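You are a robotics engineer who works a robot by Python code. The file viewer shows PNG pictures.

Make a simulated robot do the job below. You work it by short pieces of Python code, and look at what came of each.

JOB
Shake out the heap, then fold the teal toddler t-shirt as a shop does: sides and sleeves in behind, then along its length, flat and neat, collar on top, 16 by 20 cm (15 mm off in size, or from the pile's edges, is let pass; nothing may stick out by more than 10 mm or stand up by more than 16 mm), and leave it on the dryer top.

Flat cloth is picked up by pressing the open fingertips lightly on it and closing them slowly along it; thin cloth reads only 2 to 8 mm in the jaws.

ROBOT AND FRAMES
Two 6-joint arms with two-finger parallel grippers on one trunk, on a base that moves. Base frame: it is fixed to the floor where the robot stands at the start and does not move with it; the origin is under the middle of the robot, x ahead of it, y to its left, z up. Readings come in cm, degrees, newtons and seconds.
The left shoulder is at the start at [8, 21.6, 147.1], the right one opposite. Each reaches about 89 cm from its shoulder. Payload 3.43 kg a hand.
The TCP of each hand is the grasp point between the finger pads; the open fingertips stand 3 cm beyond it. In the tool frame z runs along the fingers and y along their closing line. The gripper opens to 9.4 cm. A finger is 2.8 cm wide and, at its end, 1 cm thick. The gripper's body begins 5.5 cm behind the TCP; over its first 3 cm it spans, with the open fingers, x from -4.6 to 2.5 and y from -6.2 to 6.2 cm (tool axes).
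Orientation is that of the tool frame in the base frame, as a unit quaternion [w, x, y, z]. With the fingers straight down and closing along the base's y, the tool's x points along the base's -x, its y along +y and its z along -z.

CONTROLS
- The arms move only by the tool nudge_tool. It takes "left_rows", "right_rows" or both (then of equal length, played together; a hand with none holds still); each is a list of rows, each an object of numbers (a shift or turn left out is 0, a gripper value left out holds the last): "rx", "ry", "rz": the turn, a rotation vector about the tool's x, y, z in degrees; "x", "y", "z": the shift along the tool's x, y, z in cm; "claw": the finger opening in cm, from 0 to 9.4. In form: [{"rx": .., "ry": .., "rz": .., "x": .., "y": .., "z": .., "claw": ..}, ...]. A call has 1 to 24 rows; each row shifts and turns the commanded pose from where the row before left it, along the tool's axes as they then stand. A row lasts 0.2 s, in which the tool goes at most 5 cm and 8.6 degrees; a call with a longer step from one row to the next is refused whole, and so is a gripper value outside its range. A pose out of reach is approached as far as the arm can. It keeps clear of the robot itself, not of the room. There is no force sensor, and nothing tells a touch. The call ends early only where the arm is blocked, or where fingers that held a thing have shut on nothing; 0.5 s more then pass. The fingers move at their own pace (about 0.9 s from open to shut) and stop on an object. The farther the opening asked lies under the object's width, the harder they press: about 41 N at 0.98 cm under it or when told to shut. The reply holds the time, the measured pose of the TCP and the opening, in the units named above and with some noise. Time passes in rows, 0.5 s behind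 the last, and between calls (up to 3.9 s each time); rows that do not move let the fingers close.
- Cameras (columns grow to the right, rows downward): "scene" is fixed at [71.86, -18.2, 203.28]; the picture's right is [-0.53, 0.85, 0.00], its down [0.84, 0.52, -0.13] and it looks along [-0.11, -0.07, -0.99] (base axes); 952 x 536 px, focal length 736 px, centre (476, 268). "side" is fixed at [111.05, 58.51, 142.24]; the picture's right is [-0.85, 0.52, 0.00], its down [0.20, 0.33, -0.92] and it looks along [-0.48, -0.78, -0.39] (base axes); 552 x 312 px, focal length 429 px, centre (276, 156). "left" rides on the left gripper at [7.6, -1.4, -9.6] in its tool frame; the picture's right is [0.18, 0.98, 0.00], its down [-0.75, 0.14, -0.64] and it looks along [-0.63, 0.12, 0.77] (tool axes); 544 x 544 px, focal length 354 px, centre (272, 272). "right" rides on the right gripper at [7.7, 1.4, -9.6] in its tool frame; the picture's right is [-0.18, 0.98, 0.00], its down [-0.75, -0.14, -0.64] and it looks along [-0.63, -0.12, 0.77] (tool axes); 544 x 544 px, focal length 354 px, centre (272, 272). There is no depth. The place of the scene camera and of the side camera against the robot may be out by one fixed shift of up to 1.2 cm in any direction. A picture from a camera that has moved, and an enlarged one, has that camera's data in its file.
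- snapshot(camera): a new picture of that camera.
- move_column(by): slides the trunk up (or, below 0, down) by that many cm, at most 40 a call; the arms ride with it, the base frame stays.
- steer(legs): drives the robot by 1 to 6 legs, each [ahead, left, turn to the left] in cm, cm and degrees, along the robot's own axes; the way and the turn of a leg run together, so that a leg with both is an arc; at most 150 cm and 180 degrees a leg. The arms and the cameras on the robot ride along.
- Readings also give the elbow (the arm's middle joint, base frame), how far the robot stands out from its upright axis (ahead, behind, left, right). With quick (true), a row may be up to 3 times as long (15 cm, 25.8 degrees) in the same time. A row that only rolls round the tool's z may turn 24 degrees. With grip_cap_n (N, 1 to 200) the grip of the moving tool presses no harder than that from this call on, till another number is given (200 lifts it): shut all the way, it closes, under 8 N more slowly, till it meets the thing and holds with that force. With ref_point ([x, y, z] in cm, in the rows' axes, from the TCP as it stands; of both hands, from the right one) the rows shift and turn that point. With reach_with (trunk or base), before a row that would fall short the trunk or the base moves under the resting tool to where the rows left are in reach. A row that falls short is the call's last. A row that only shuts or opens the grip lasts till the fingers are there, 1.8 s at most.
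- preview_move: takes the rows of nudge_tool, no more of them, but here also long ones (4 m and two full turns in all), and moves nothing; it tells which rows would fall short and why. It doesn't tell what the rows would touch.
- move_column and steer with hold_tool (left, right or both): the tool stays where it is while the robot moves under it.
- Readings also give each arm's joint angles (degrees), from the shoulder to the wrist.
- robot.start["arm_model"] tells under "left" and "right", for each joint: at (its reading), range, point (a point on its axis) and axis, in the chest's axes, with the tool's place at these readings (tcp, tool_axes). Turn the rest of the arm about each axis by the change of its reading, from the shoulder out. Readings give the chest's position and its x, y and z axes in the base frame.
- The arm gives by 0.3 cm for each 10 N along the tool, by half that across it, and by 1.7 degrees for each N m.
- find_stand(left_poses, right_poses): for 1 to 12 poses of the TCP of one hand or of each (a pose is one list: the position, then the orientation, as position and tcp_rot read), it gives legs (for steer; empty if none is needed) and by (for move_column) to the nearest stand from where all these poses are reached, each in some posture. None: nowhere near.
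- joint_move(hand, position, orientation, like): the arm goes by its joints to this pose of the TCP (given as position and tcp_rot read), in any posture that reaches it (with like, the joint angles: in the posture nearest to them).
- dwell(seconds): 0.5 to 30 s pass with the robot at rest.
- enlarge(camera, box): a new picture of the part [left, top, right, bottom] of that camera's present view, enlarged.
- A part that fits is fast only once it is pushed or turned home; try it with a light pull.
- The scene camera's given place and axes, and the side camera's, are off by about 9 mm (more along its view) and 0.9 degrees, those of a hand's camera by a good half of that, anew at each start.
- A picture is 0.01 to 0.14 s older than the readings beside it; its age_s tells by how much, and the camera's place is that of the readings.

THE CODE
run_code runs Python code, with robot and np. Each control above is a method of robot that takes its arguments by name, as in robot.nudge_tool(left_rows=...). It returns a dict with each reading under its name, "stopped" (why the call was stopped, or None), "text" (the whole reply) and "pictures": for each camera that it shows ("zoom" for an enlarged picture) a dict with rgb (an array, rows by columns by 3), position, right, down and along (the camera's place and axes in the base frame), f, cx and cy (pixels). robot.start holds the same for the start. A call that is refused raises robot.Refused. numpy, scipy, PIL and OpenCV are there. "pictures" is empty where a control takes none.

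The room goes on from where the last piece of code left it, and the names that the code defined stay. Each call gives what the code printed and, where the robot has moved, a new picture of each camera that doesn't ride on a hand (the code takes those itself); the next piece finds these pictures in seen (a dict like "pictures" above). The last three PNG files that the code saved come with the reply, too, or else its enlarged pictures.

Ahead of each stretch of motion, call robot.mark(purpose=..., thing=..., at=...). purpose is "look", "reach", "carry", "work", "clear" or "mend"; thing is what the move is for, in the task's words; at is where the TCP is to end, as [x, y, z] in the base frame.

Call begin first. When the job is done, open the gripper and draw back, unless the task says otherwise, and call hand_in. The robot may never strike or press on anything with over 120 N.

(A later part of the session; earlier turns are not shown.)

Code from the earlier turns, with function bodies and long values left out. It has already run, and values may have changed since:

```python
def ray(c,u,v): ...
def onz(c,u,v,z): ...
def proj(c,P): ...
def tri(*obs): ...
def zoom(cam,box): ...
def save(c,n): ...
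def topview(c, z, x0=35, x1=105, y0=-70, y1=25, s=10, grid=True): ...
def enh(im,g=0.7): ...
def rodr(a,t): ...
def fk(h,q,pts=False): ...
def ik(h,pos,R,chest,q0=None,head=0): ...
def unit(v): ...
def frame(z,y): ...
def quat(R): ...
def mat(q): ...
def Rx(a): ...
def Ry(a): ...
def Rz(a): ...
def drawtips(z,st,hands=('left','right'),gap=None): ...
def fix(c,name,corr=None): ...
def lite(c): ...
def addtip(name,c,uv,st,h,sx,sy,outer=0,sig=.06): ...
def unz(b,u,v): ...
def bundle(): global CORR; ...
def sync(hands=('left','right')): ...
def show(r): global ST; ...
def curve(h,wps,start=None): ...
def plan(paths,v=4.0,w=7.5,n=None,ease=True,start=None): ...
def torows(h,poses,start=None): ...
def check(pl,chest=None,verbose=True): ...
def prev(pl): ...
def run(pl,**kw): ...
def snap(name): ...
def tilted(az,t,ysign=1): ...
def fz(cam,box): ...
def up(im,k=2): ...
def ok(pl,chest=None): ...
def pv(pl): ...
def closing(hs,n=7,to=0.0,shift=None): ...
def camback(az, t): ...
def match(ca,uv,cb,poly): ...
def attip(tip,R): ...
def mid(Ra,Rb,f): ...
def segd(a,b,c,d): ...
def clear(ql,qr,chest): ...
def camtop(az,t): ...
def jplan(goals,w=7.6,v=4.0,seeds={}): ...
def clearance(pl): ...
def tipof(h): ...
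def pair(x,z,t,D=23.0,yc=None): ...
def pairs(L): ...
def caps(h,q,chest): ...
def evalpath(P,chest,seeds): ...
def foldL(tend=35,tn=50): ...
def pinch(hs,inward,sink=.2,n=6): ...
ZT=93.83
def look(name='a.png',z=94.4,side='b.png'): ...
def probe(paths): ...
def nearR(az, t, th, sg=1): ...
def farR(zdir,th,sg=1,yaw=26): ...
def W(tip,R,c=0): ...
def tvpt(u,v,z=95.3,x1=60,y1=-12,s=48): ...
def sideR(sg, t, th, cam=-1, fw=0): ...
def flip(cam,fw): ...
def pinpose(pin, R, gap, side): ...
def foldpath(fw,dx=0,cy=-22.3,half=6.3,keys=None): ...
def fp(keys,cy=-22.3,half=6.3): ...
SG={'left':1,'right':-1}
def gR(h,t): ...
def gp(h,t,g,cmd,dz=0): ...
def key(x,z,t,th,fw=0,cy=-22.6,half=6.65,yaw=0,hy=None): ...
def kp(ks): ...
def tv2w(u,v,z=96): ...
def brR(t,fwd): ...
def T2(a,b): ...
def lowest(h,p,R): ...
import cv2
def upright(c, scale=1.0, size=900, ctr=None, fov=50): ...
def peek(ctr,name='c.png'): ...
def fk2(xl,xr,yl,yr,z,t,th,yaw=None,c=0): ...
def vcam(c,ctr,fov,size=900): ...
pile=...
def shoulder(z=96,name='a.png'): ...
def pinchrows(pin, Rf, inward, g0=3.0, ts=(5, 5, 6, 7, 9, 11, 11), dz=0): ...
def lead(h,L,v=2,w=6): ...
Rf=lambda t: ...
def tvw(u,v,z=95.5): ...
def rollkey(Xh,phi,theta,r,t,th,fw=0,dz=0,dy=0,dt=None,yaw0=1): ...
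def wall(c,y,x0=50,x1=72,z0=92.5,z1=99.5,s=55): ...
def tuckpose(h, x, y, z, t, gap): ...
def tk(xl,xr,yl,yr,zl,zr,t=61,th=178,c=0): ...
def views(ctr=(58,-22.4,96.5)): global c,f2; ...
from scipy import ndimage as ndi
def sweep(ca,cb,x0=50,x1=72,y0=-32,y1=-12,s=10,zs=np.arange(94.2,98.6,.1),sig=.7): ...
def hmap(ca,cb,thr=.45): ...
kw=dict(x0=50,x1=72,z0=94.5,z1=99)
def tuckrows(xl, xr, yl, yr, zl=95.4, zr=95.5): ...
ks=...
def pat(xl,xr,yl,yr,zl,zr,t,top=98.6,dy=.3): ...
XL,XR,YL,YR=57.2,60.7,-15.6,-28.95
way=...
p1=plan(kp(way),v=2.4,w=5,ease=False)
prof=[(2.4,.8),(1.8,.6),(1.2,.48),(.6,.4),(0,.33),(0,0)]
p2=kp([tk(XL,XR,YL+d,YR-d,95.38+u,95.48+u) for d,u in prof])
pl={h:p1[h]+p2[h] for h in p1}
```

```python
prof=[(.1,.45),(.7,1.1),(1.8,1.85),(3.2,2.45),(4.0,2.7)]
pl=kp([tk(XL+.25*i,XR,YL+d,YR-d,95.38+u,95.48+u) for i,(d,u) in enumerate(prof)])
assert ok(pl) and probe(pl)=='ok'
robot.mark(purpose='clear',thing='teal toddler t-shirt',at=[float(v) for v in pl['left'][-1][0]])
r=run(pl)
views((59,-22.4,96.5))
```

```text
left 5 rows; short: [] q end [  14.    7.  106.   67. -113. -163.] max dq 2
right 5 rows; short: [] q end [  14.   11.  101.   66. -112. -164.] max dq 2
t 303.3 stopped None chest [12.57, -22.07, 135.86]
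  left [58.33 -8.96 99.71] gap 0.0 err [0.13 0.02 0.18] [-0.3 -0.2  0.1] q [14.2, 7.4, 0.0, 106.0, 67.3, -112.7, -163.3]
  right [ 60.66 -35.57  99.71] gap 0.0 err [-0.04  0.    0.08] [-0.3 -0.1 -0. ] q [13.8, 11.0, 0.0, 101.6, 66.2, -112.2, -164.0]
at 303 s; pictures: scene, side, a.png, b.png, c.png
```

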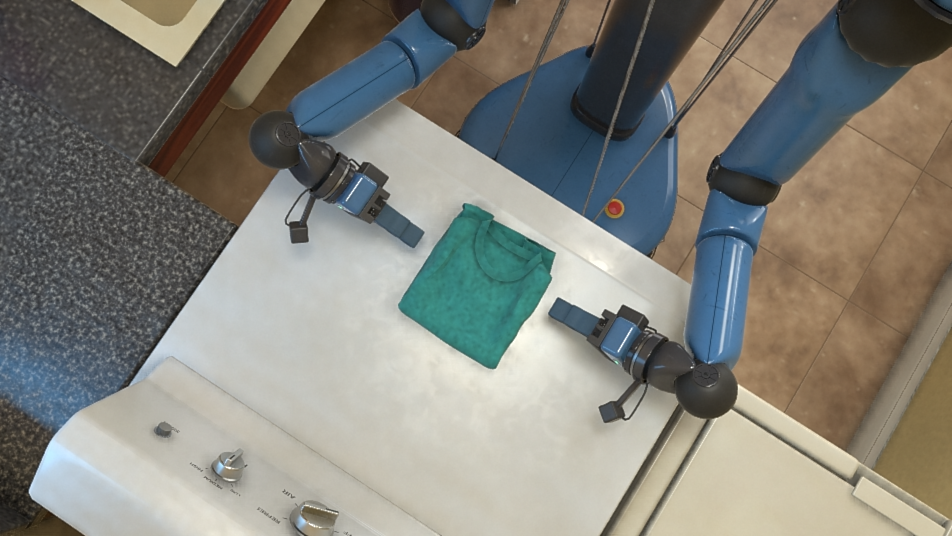

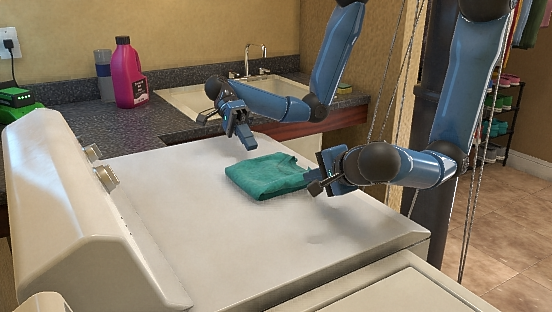

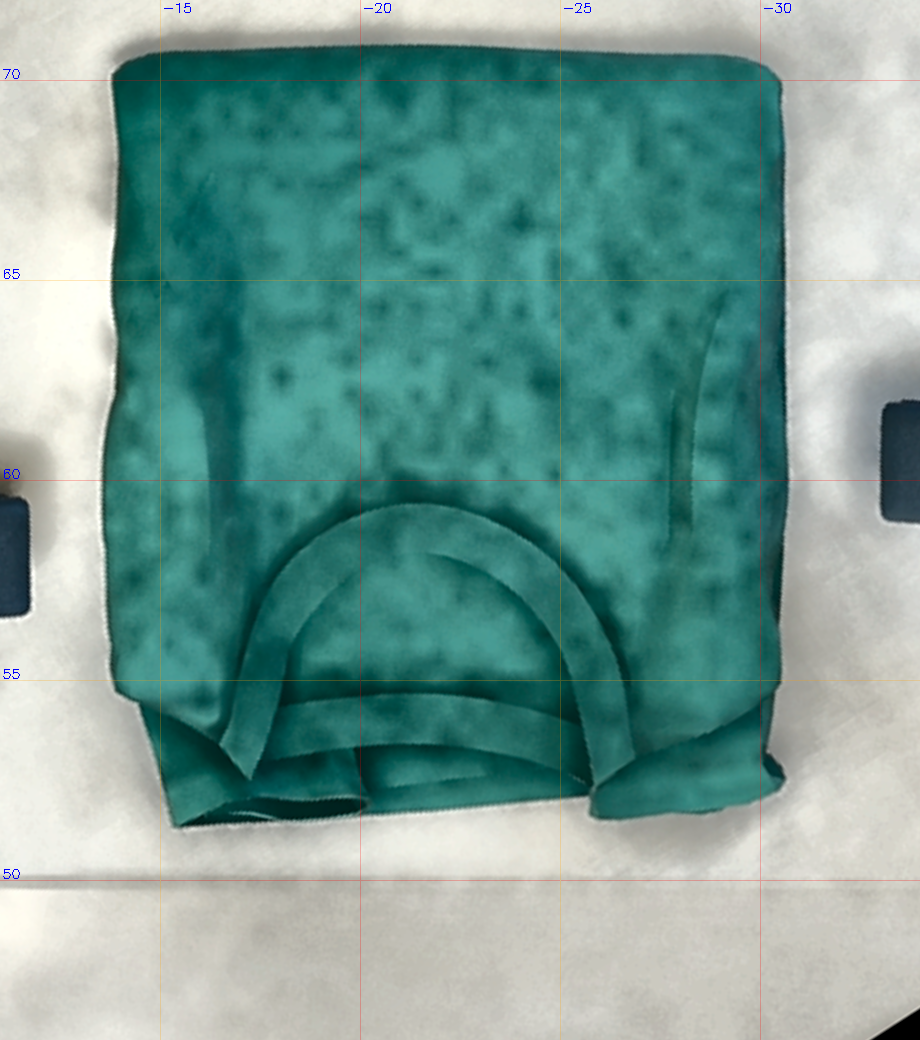

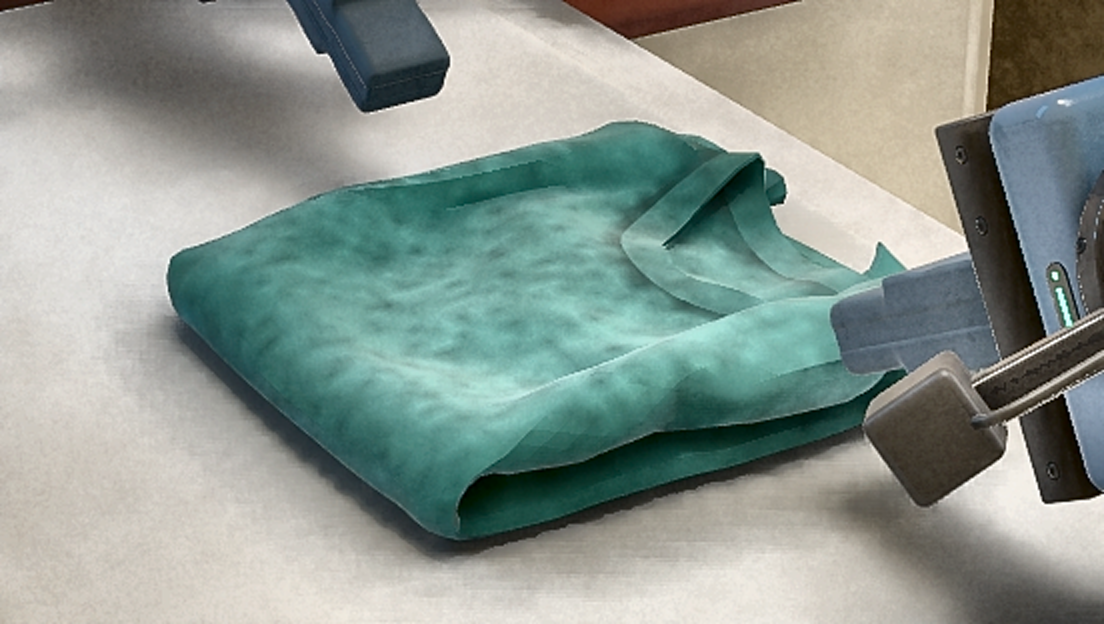

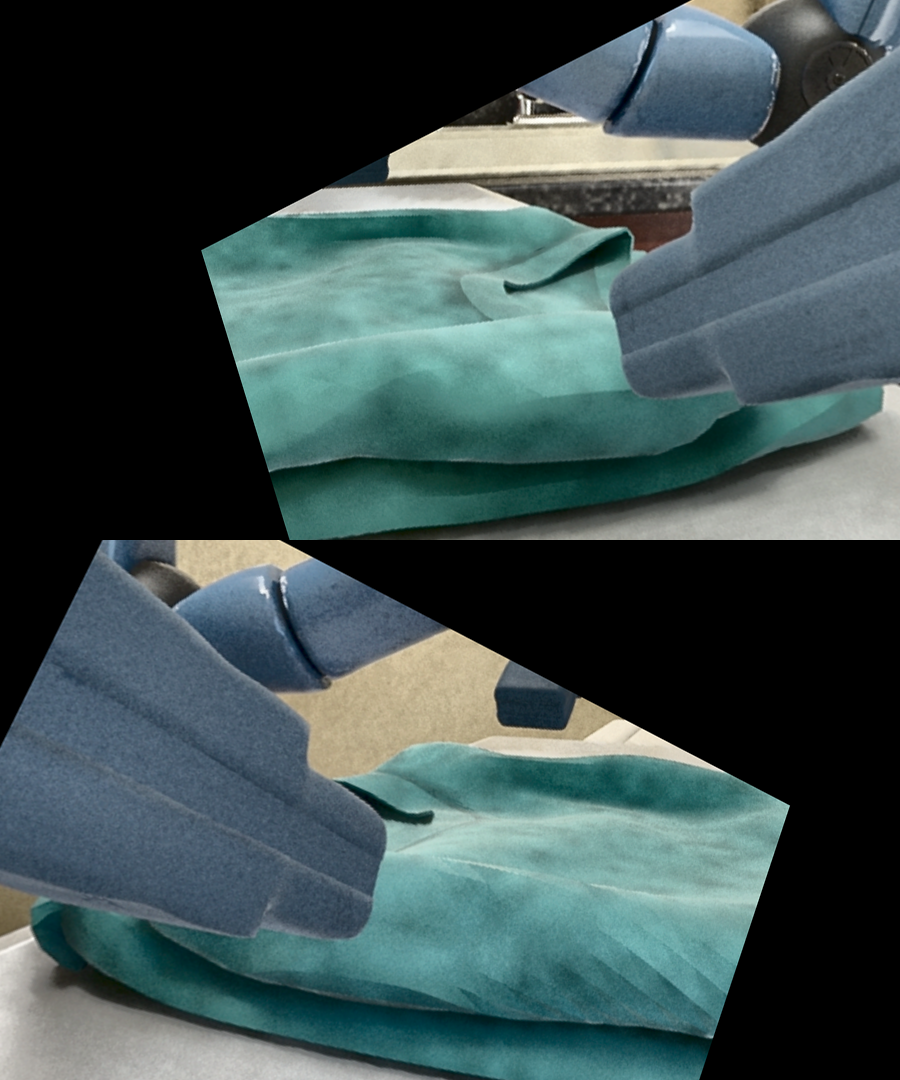

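```python
def outline(c,z=95.6):
    s=40;im=topview(c,z,46,76,-36,-8,s,False).astype(np.float32)
    m=((im[...,1]-im[...,0])>28).astype(np.uint8)
    m=cv2.morphologyEx(m,cv2.MORPH_CLOSE,np.ones((9,9),np.uint8));m=ndi.binary_fill_holes(m)
    lab,n=ndi.label(m);m=lab==(1+np.argmax([(lab==i+1).sum() for i in range(n)]))
    r_,c_=np.nonzero(m);P=np.c_[76-(r_+.5)/s,-8-(c_+.5)/s].astype(np.float32)
    (cx,cy),(w,h),a=cv2.minAreaRect(P)
    print('minrect',round(w,2),round(h,2),'angle',round(a,1),'area',round(m.sum()/s/s,1),'fill',round(m.sum()/s/s/w/h,3))
    print('x',P[:,0].min().round(2),P[:,0].max().round(2),'y',P[:,1].min().round(2),P[:,1].max().round(2))
    print('widths',[(x,round(float(np.ptp(P[abs(P[:,0]-x)<.05,1])),2)) for x in range(53,70,2)])
    print('lengths',[(y,round(float(np.ptp(P[abs(P[:,1]-y)<.05,0])),2)) for y in range(-15,-31,-2)])
c=pile(96.3);outline(c)
f2,s2=fz('side',[205,138,335,211])
Z,S=hmap(c,f2)
print('median',np.median(Z[S>.5])-ZT)
a,_=fz('left',[160,0,420,260]);b,_=fz('right',[124,0,384,260])
save(np.vstack([wall(b,-15.6,**kw),wall(a,-15.6,**kw),wall(a,-28.8,**kw),wall(b,-28.8,**kw),wall(f2,-28.8,**kw)]),'b.png')
```

```text
minrect 19.64 17.24 angle 0.5 area 320.1 fill 0.946
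x 51.19 70.86 y -30.79 -13.56
widths [(53, 15.4), (55, 16.77), (57, 16.9), (59, 17.17), (61, 17.1), (63, 16.73), (65, 16.88), (67, 16.73), (69, 16.75)]
lengths [(-15, 18.3), (-17, 19.43), (-19, 19.42), (-21, 19.33), (-23, 19.12), (-25, 18.8), (-27, 19.22), (-29, 19.05)]
      -14  -15  -16  -17  -18  -19  -20  -21  -22  -23  -24  -25  -26  -27  -28  -29  -30
  70    .    .    .    .    .    .    .    .    .    .    .    .    .    .  0.4  1.4  1.9
  69  3.5    .  2.7  2.6  2.6  2.5  2.4  2.3  2.3  2.3  2.4  2.5  2.6  2.7  2.7    .  2.0
  68  1.4    .  2.7  2.6  2.6    .    .    .  2.1  2.1  2.3  2.4  2.5  2.7  2.8    .  2.1
  67  1.3    .  4.2    .    .    .  2.1  2.1  2.0  2.0  2.1    .  2.4  2.7  2.9    .  2.2
  66  1.2  4.3  4.2    .  2.1  2.0  2.1  2.1  2.1  2.1  2.1  2.1  2.2  2.6  2.9    .    .
  65  1.3    .  4.2  4.2  2.1  2.1  2.2  2.2  2.2  2.2  2.1  2.0  2.1  2.2    .    .    .
  64  1.4    .    .    .  2.1  2.2  2.3  2.4  2.4    .  2.1  2.1  2.1  2.2  2.6    .    .
  63  4.6    .    .    .  2.1  2.2  2.4  2.5  2.5  2.5  2.5  2.4    .  2.4  2.6    .  2.6
  62  4.7  3.5    .    .  2.1  2.2  2.3  2.5  2.6  2.6  2.5  2.4  2.5  2.5  2.7    .  2.6
  61  1.0  3.3  3.3    .  2.1  2.1  2.2  2.3  2.5  2.6  2.6  2.6  2.6  2.7  2.7    .  2.6
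  60  1.0  3.3  3.3    .    .  2.0  2.1  2.2  2.5  2.5  2.6  2.6  2.6  2.7  2.7  3.8  2.6
  59  0.9    .  3.3    .    .  2.0  2.0  2.1  2.4  2.4  2.3  2.2  2.6  2.6  2.6    .  1.3
  58  0.8    .    .    .    .    .  2.0  2.6  2.6  2.3  2.0  1.9  1.9  2.5    .    .  1.3
  57    .    .    .    .    .    .    .  2.6  2.6    .  3.7  1.8  1.9    .    .    .  2.6
  56    .    .    .    .    .  2.4  2.5  1.0  1.0  1.3  1.5  1.6  1.9  2.1    .    .  2.6
  55    .    .    .    .    .  2.4  2.5  2.5  1.0  1.0  1.1  1.7  2.0  2.2  2.6  2.7  2.8
  54  3.4    .    .    .    .  2.5  2.5  2.4  1.0  1.0  0.9  2.1  2.3  2.5  2.5  2.6  2.8
  53  3.2    .    .    .    .    .    .    .  1.1    .    .    .  2.6  2.6  2.5    .    .
  52    .    .    .    .    .  4.1    .    .    .    .    .    .    .    .    .    .  1.8
median 2.1699999999999022
at 303 s; pictures: a.png, b.png
```

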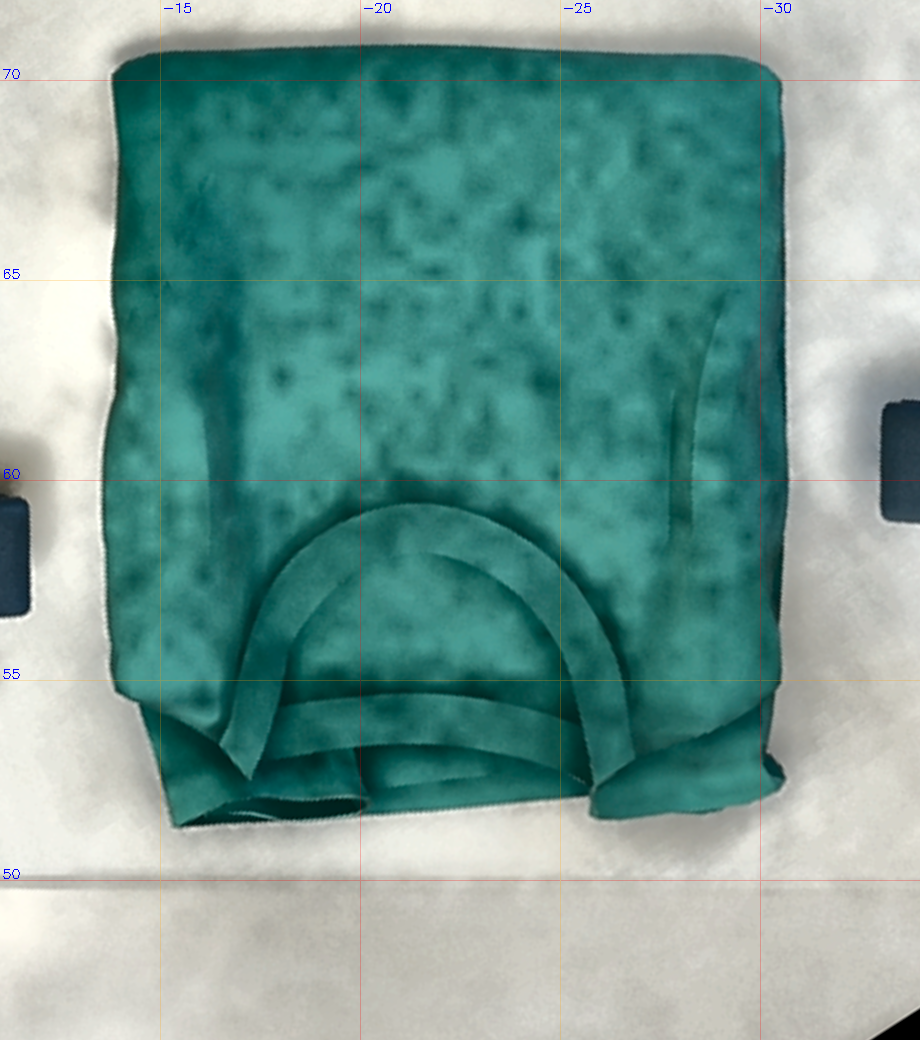

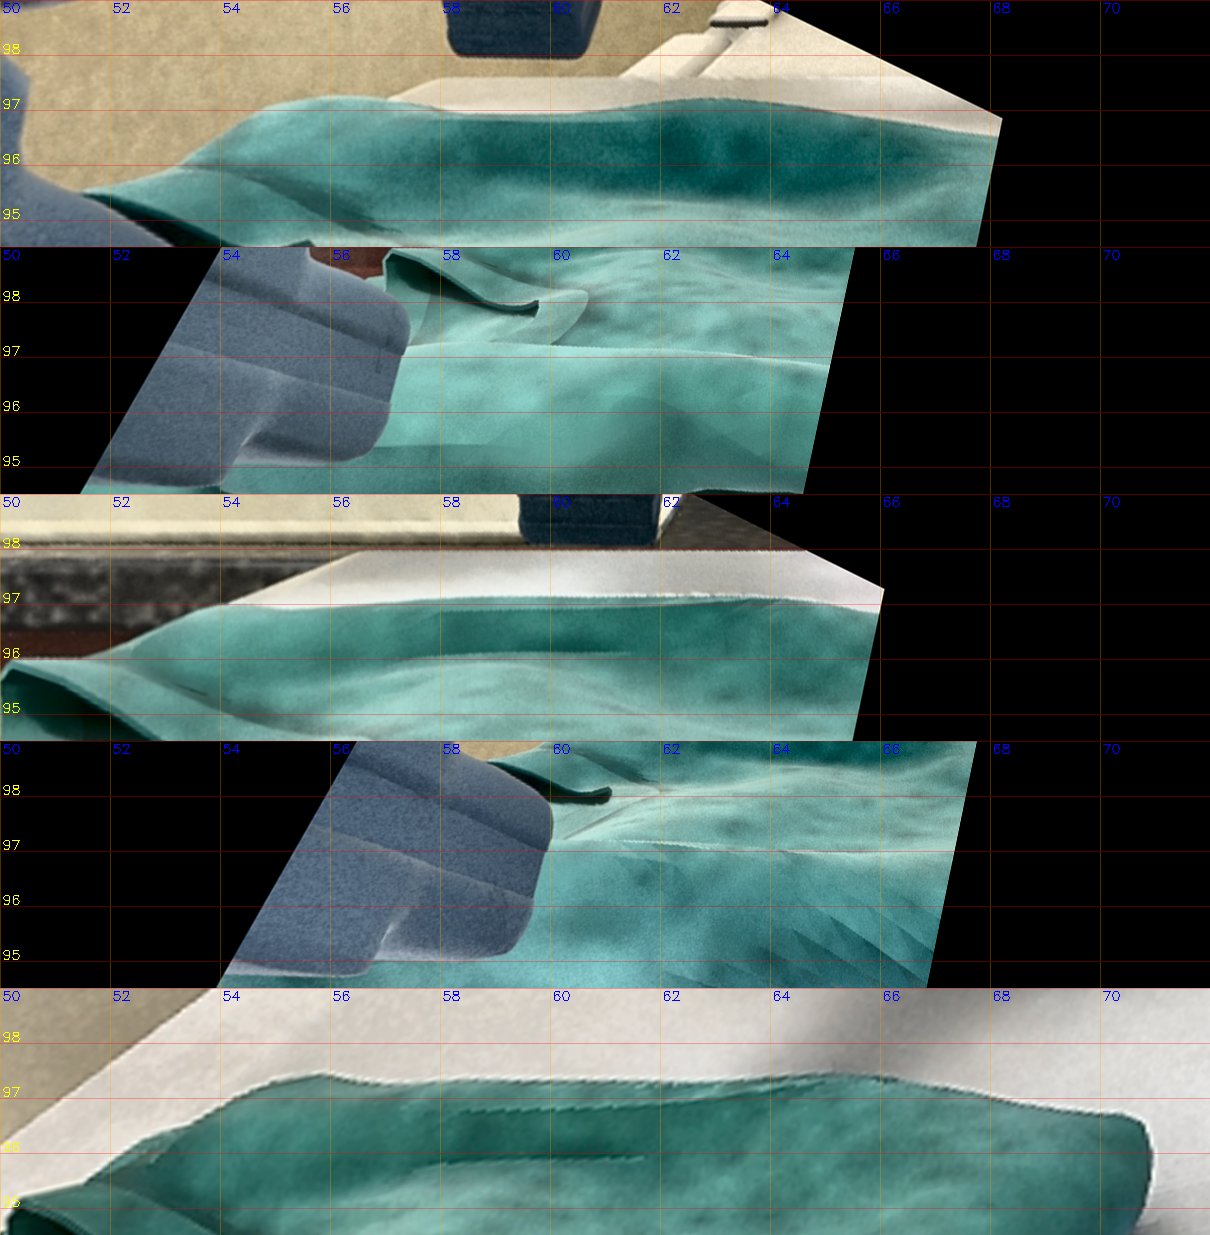

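```python
f4,_=fz('side',[280,148,330,178]);save(up(enh(f4['rgb'],.7)),'a.png');print(f4['rgb'].shape,up(f4['rgb']).shape)
P=np.array([proj(seen['scene'],p) for p in [(50,-32,95),(50,-13,95),(57,-32,95),(57,-13,95)]])
bb=[int(P[:,0].min()),int(P[:,1].min()),int(P[:,0].max()),int(P[:,1].max())]
f5,_=fz('scene',bb);g=dict(f5);g['rgb']=enh(f5['rgb'],.7);save(topview(g,95.6,x0=49,x1=58,y0=-33,y1=-12,s=60),'b.png')
a,_=fz('left',[200,130,400,330]);b,_=fz('right',[200,130,400,330])
save(np.vstack([upright(a,ctr=[53,-17,95.6],fov=30,size=1000),upright(b,ctr=[53,-29,95.6],fov=30,size=1000)]),'c.png')
```

```text
(312, 552, 3) (624, 1104, 3)
at 303 s; pictures: a.png, b.png, c.png
```

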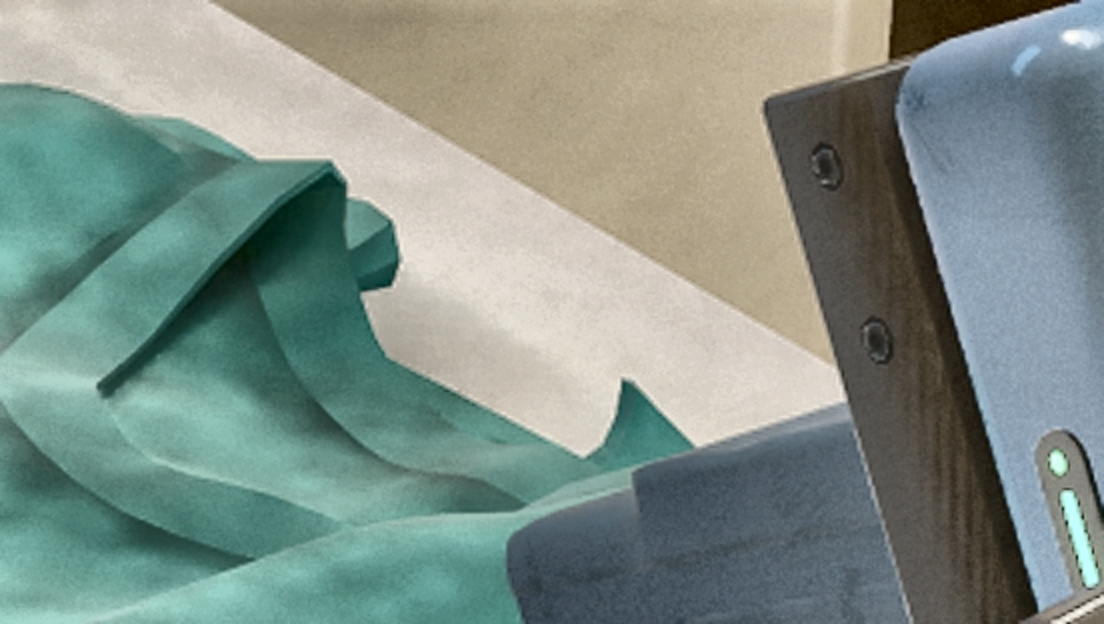

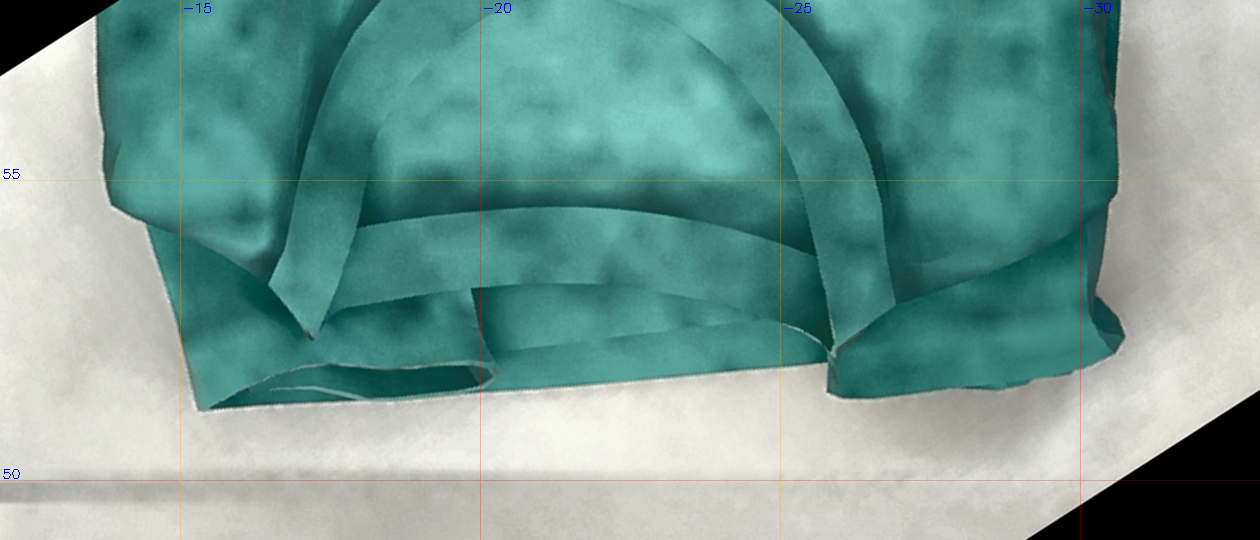

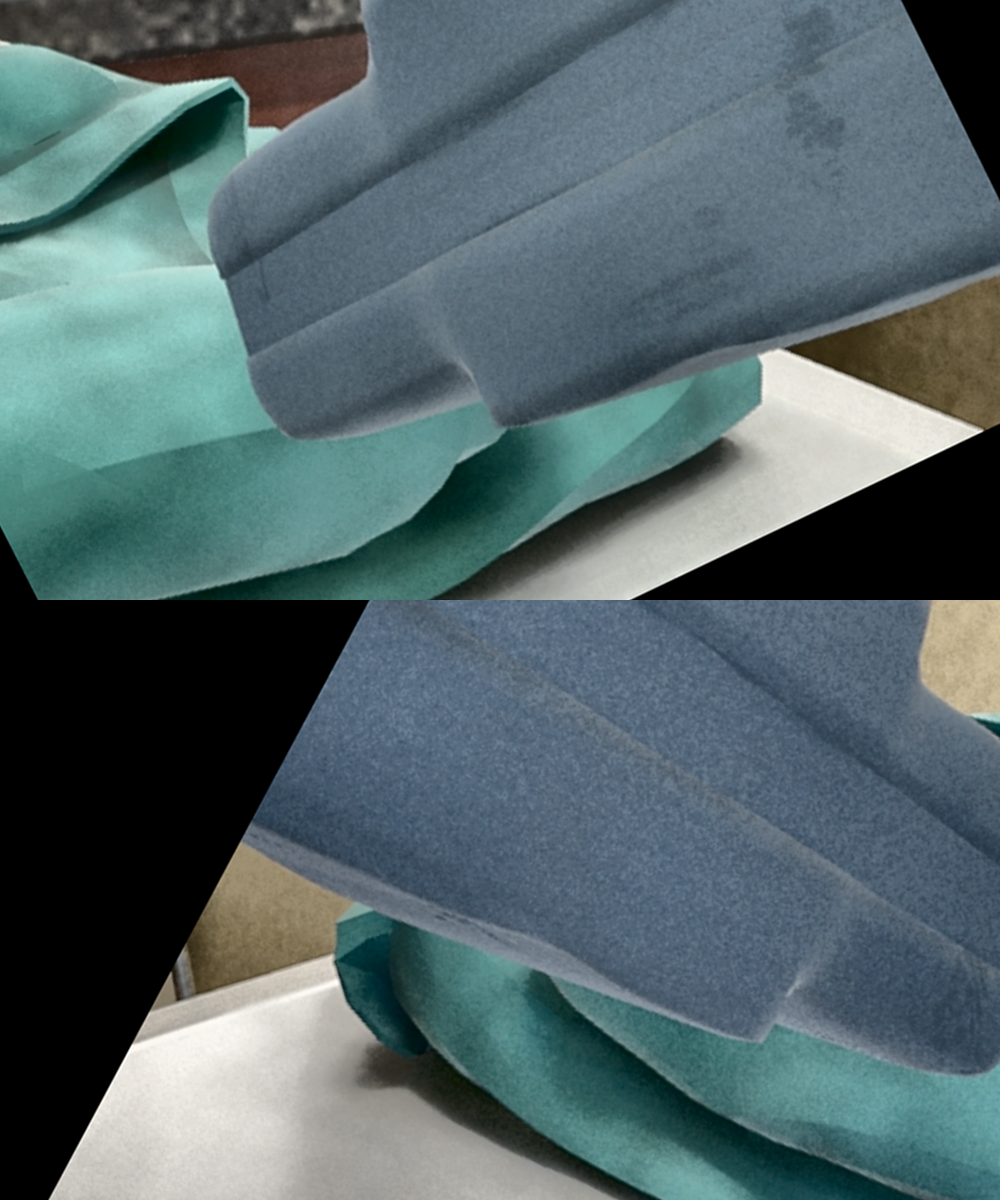

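```python
def t2(su,sv,x,y):
    u,v=proj(f5,np.array([x,y,95.6]));return tri((f4,su/2,sv/2),(f5,u,v))
print('left flap corner',t2(625,378,51.85,-20.1))
print('right collar tip',t2(330,162,52.15,-25.9))
print('right flap hem corner',t2(392,222,51.45,-25.85),t2(395,285,51.45,-25.85))
for q in [(53,-30),(52.6,-30),(53,-29.5),(52.5,-29)]:print('right hem top',q,t2(175,118,*q))
```

```text
left flap corner (array([ 51.94, -20.12,  95.87]), [0.05, 0.05])
right collar tip (array([ 52.38, -25.83,  96.71]), [0.03, 0.03])
right flap hem corner (array([ 51.46, -25.84,  95.67]), [0.01, 0.01]) (array([ 51.3 , -25.93,  94.74]), [0.02, 0.02])
right hem top (53, -30) (array([ 52.67, -29.74,  95.92]), [0.44, 0.44])
right hem top (52.6, -30) (array([ 52.41, -29.83,  95.84]), [0.27, 0.27])
right hem top (53, -29.5) (array([ 52.82, -29.28,  96.13]), [0.31, 0.31])
right hem top (52.5, -29) (array([ 52.64, -28.94,  96.24]), [0.03, 0.03])
at 303 s; pictures: none, as the robot has not moved
```

```python
way=[tk(57.0,58.5,-9.0,-35.5,103.0,103.0,t=54,th=172,c=4),tk(53.0,53.0,-3.0,-41.5,113.0,113.0,t=40,th=155,c=8)]
pl=plan(kp(way),v=3.2,w=6)
good=ok(pl);pr=probe(pl);print(pr,clearance(pl),[lowest('left',*p[:2]) for p in pl['left']][:4])
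assert good and pr=='ok'
robot.mark(purpose='clear',thing='teal toddler t-shirt',at=[float(v) for v in pl['left'][-1][0]])
r=run(pl)
c=pile(96.3);outline(c)
f2,s2=fz('side',[205,138,335,211]);save(up(enh(f2['rgb'],.7)),'b.png')
```

```text
left 7 rows; short: [(0, 0.1), (1, 1.8), (2, 3.6), (3, 5.4), (4, 7.2), (5, 9.1), (6, 10.0)] q end [  25.    7.  137.   70. -115. -131.] max dq 6
right 7 rows; short: [(1, 1.7), (2, 3.5), (3, 5.3), (4, 7.2), (5, 9.2), (6, 10.1)] q end [  25.    7.  137.   70. -115. -131.] max dq 7
left hand would fall short: row 2, 3, 4, 5, 6, 7 (row 2: joint 5 at its end (1 is at the shoulder); short by 3.1 cm and 4.0 degrees; no clear posture reaches the last pos [20.6, 21.8, 23.2, 24.8, 26.6, 28.5, 29.4] [(np.float64(98.5), np.float64(102.1)), (np.float64(101.7), np.float64(105.1)), (np.float64(104.8), np.float64(108.1)), (np.float64(107.9), np.float64(111.0))]
Traceback (most recent call last):
  File "code172", line 5, in <module>
    assert good and pr=='ok'
           ^^^^^^^^^^^^^^^^^
AssertionError
at 303 s; pictures: scene, side
```

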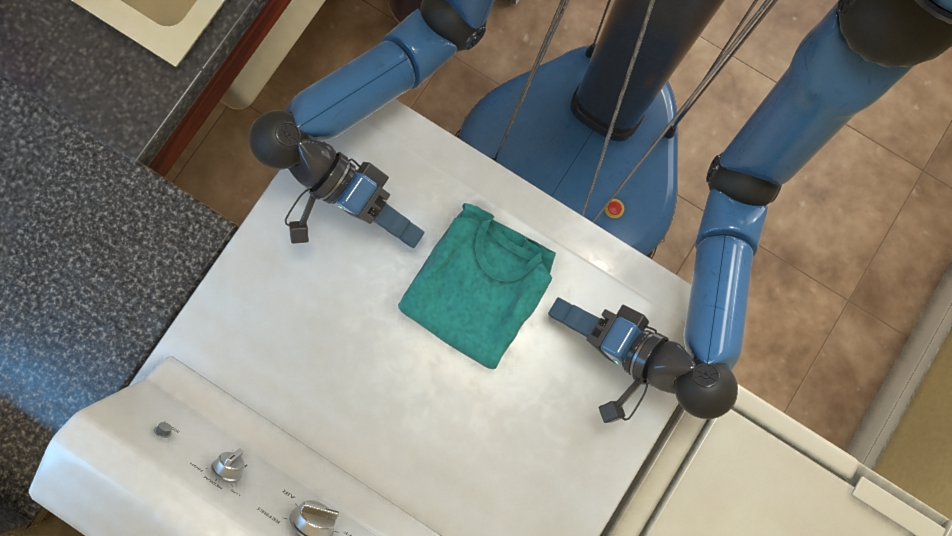

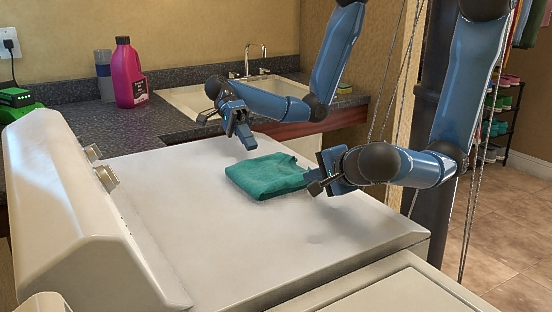

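```python
def rk(x,d,z,t,fw,c,th=178):
    o={}
    for h,sg in SG.items():
        o[h]=W([x+(0 if h=='left' else (1.2 if z<105 else 0)),-22.25+sg*d,z],Rz(sg*fw)@sideR(sg,t,th),c)
    return o
best=None
for fw2,th2 in ((35,165),(45,160),(45,150),(55,150)):
    way=[rk(58.6,12.8,102.5,63,fw2*.35,3.0,178-(178-th2)*.35),rk(58.0,18.0,112,66,fw2,8,th2)]
    pl=plan(kp(way),v=3.2,w=6.5)
    g=ok(pl);print(fw2,th2,g,min(clearance(pl)),[lowest('left',*p[:2]) for p in pl['left']][:3])
    if g and best is None: best=pl
print(probe(best) if best else None)
```

```text
left 8 rows; short: [] q end [  29.    2.  137.   70. -104. -118.] max dq 7
right 8 rows; short: [] q end [  29.    3.  137.   70. -105. -118.] max dq 7
35 165 True 20.1 [(np.float64(97.5), np.float64(101.1)), (np.float64(99.1), np.float64(102.5)), (np.float64(100.8), np.float64(104.0))]
left 10 rows; short: [] q end [  27.   -3.  143.   61.  -98. -109.] max dq 7
right 10 rows; short: [] q end [  28.   -3.  143.   62.  -98. -110.] max dq 7
45 160 True 19.9 [(np.float64(97.3), np.float64(100.9)), (np.float64(98.5), np.float64(101.9)), (np.float64(99.8), np.float64(103.0))]
left 11 rows; short: [] q end [  27.   -3.  143.   61.  -98. -100.] max dq 7
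right 11 rows; short: [] q end [  28.   -3.  143.   62.  -98. -100.] max dq 7
45 150 True 19.8 [(np.float64(97.3), np.float64(100.8)), (np.float64(98.3), np.float64(101.6)), (np.float64(99.4), np.float64(102.5))]
left 12 rows; short: [(11, 0.6)] q end [ 24.  -8. 147.  53. -90. -96.] max dq 7
right 12 rows; short: [(11, 0.5)] q end [ 25.  -8. 147.  53. -91. -96.] max dq 7
55 150 False 19.8 [(np.float64(97.2), np.float64(100.7)), (np.float64(98.1), np.float64(101.5)), (np.float64(99.1), np.float64(102.2))]
ok
at 303 s; pictures: scene, side
```

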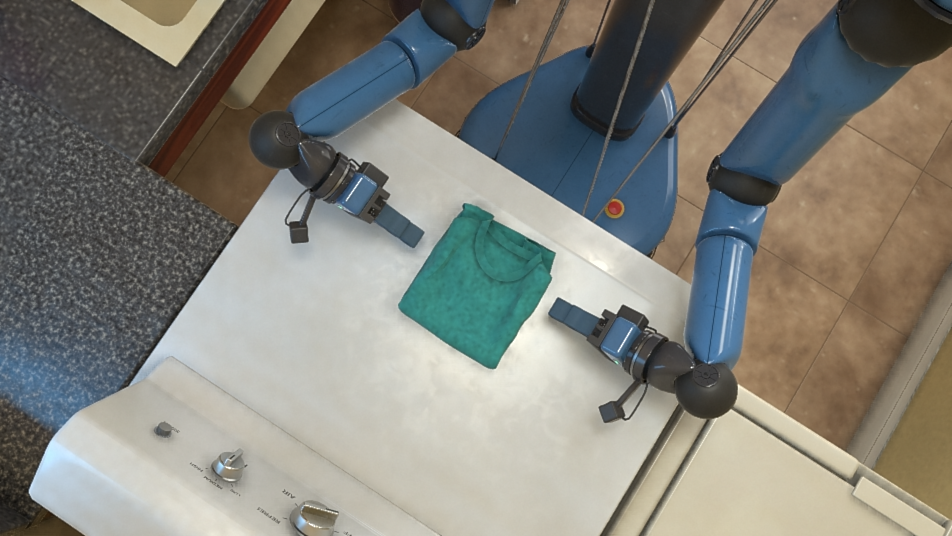

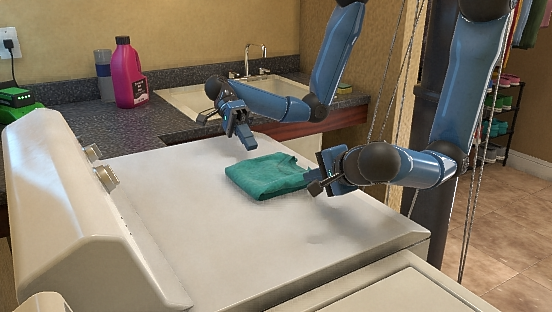

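```python
robot.mark(purpose='clear',thing='teal toddler t-shirt',at=[float(v) for v in best['left'][-1][0]])
r=run(best)
c=pile(96.3);outline(c)
f2,s2=fz('side',[205,138,335,211]);save(up(enh(f2['rgb'],.7)),'b.png')
save(np.vstack([wall(f2,-28.8,**kw),wall(f2,-15.7,**kw)]),'c.png')
```

```text
t 305.3 stopped None chest [12.51, -22.08, 135.86]
  left [ 56.35  -1.9  113.39] gap 8.0 err [-0.08  0.11  0.17] [-0.5 -0.2  0.1] q [29.2, 2.5, 0.0, 137.1, 70.1, -104.0, -117.8]
  right [ 56.38 -42.51 113.32] gap 8.03 err [-0.05 -0.02  0.1 ] [-0.2 -0.1 -0.1] q [29.4, 2.8, 0.0, 137.0, 69.8, -104.7, -118.1]
minrect 19.63 17.28 angle 0.6 area 320.3 fill 0.945
x 51.19 70.86 y -30.81 -13.54
widths [(53, 15.45), (55, 16.8), (57, 16.92), (59, 17.17), (61, 17.1), (63, 16.73), (65, 16.88), (67, 16.73), (69, 16.78)]
lengths [(-15, 18.27), (-17, 19.4), (-19, 19.42), (-21, 19.33), (-23, 19.15), (-25, 18.83), (-27, 19.22), (-29, 19.05)]
at 305 s; pictures: scene, side, a.png, b.png, c.png
```

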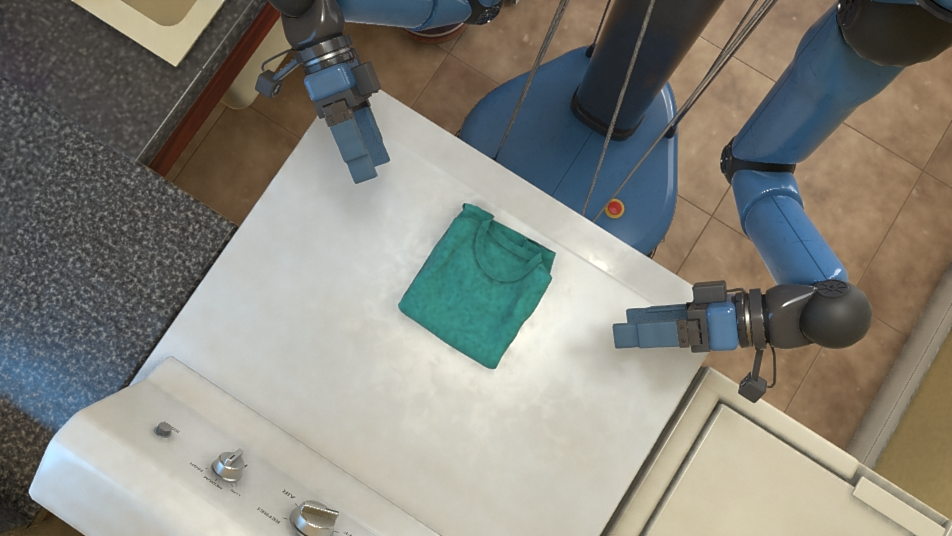

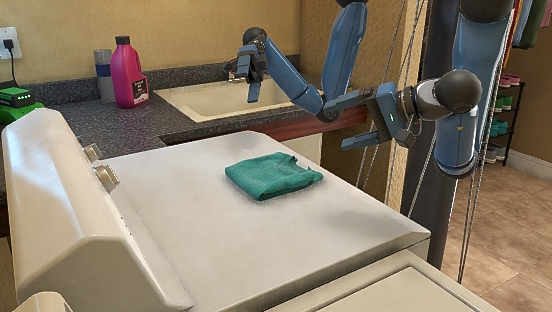

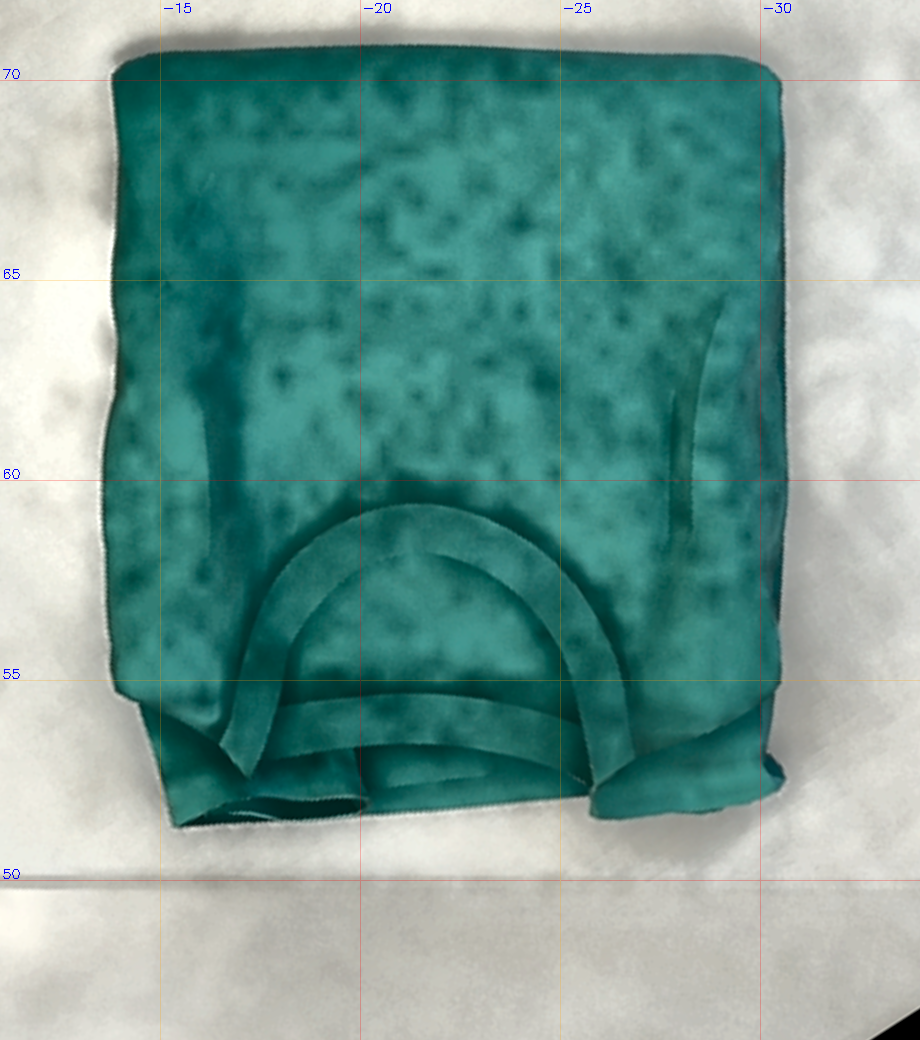

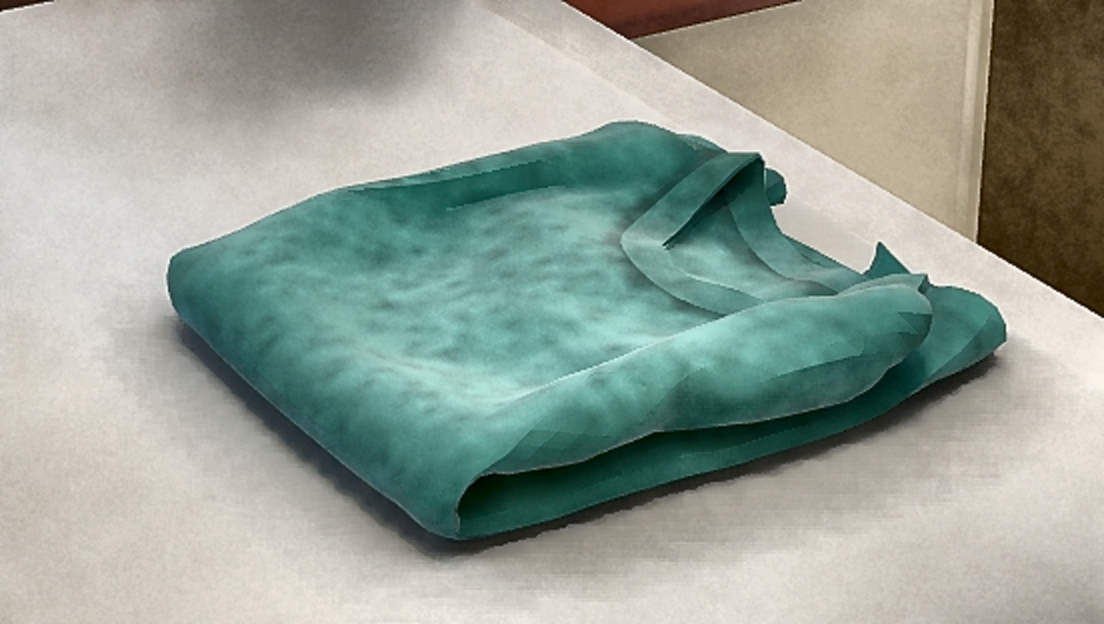

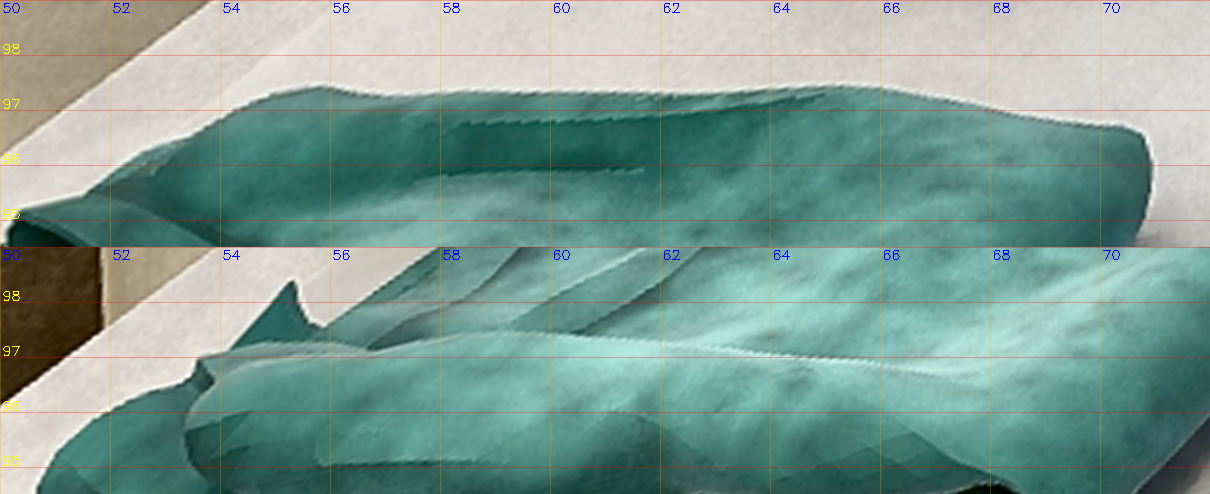

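```python
r=robot.dwell(seconds=6)
c=pile(96.3);outline(c)
```

```text
minrect 19.63 17.24 angle 0.5 area 320.3 fill 0.946
x 51.19 70.86 y -30.79 -13.56
widths [(53, 15.45), (55, 16.8), (57, 16.92), (59, 17.17), (61, 17.1), (63, 16.73), (65, 16.88), (67, 16.73), (69, 16.78)]
lengths [(-15, 18.27), (-17, 19.4), (-19, 19.42), (-21, 19.33), (-23, 19.15), (-25, 18.85), (-27, 19.22), (-29, 19.05)]
at 311 s; pictures: scene, side, a.png
```

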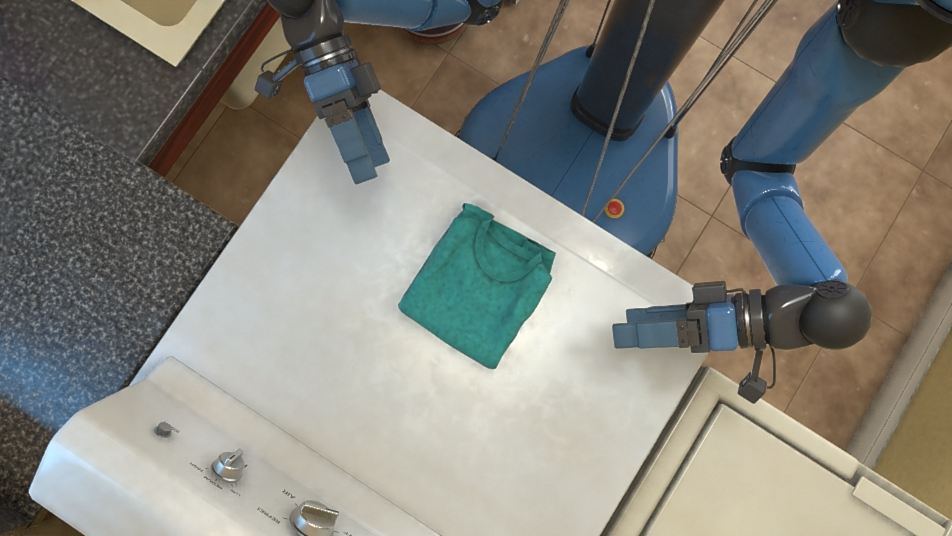

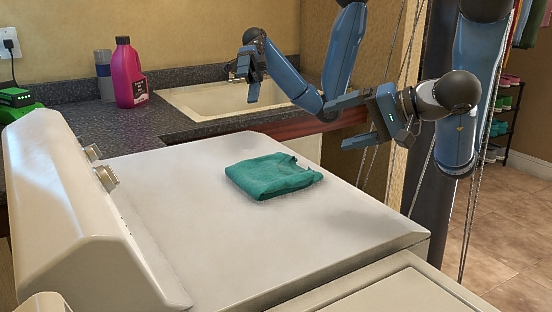

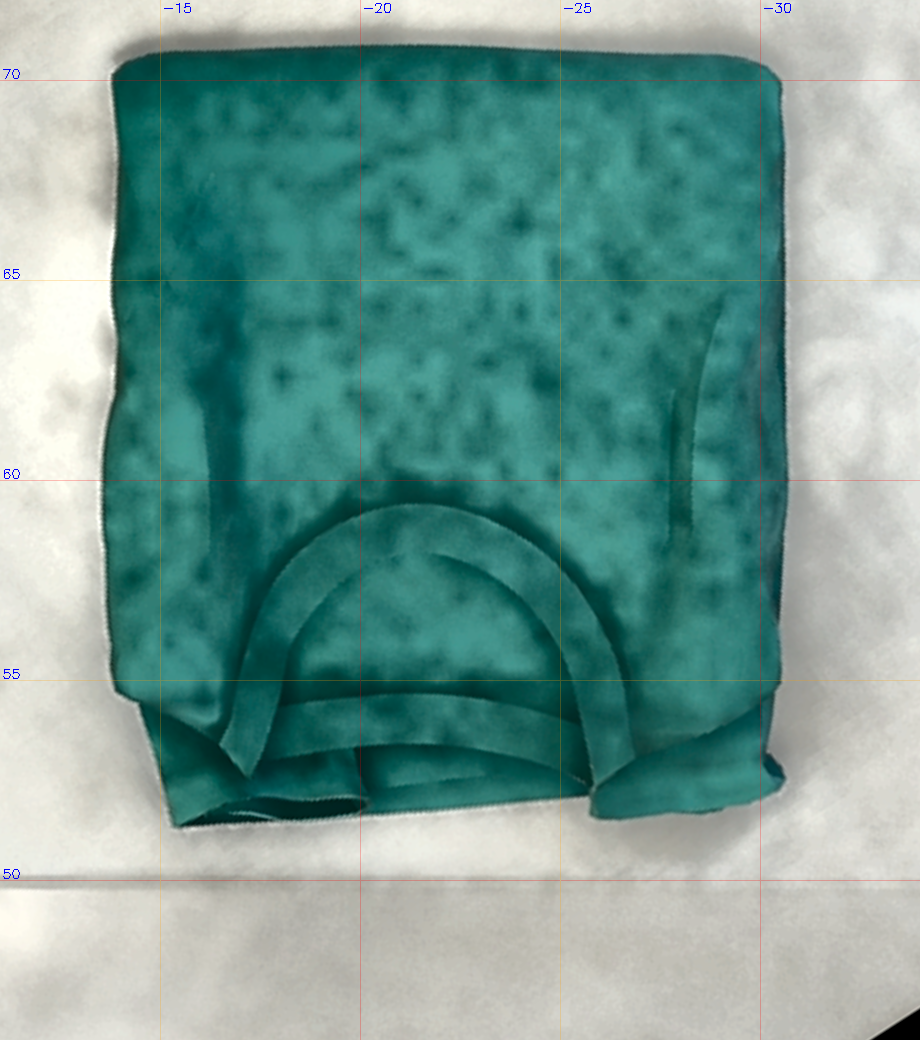

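Request:
hand_in()

```text
Handed in.
```

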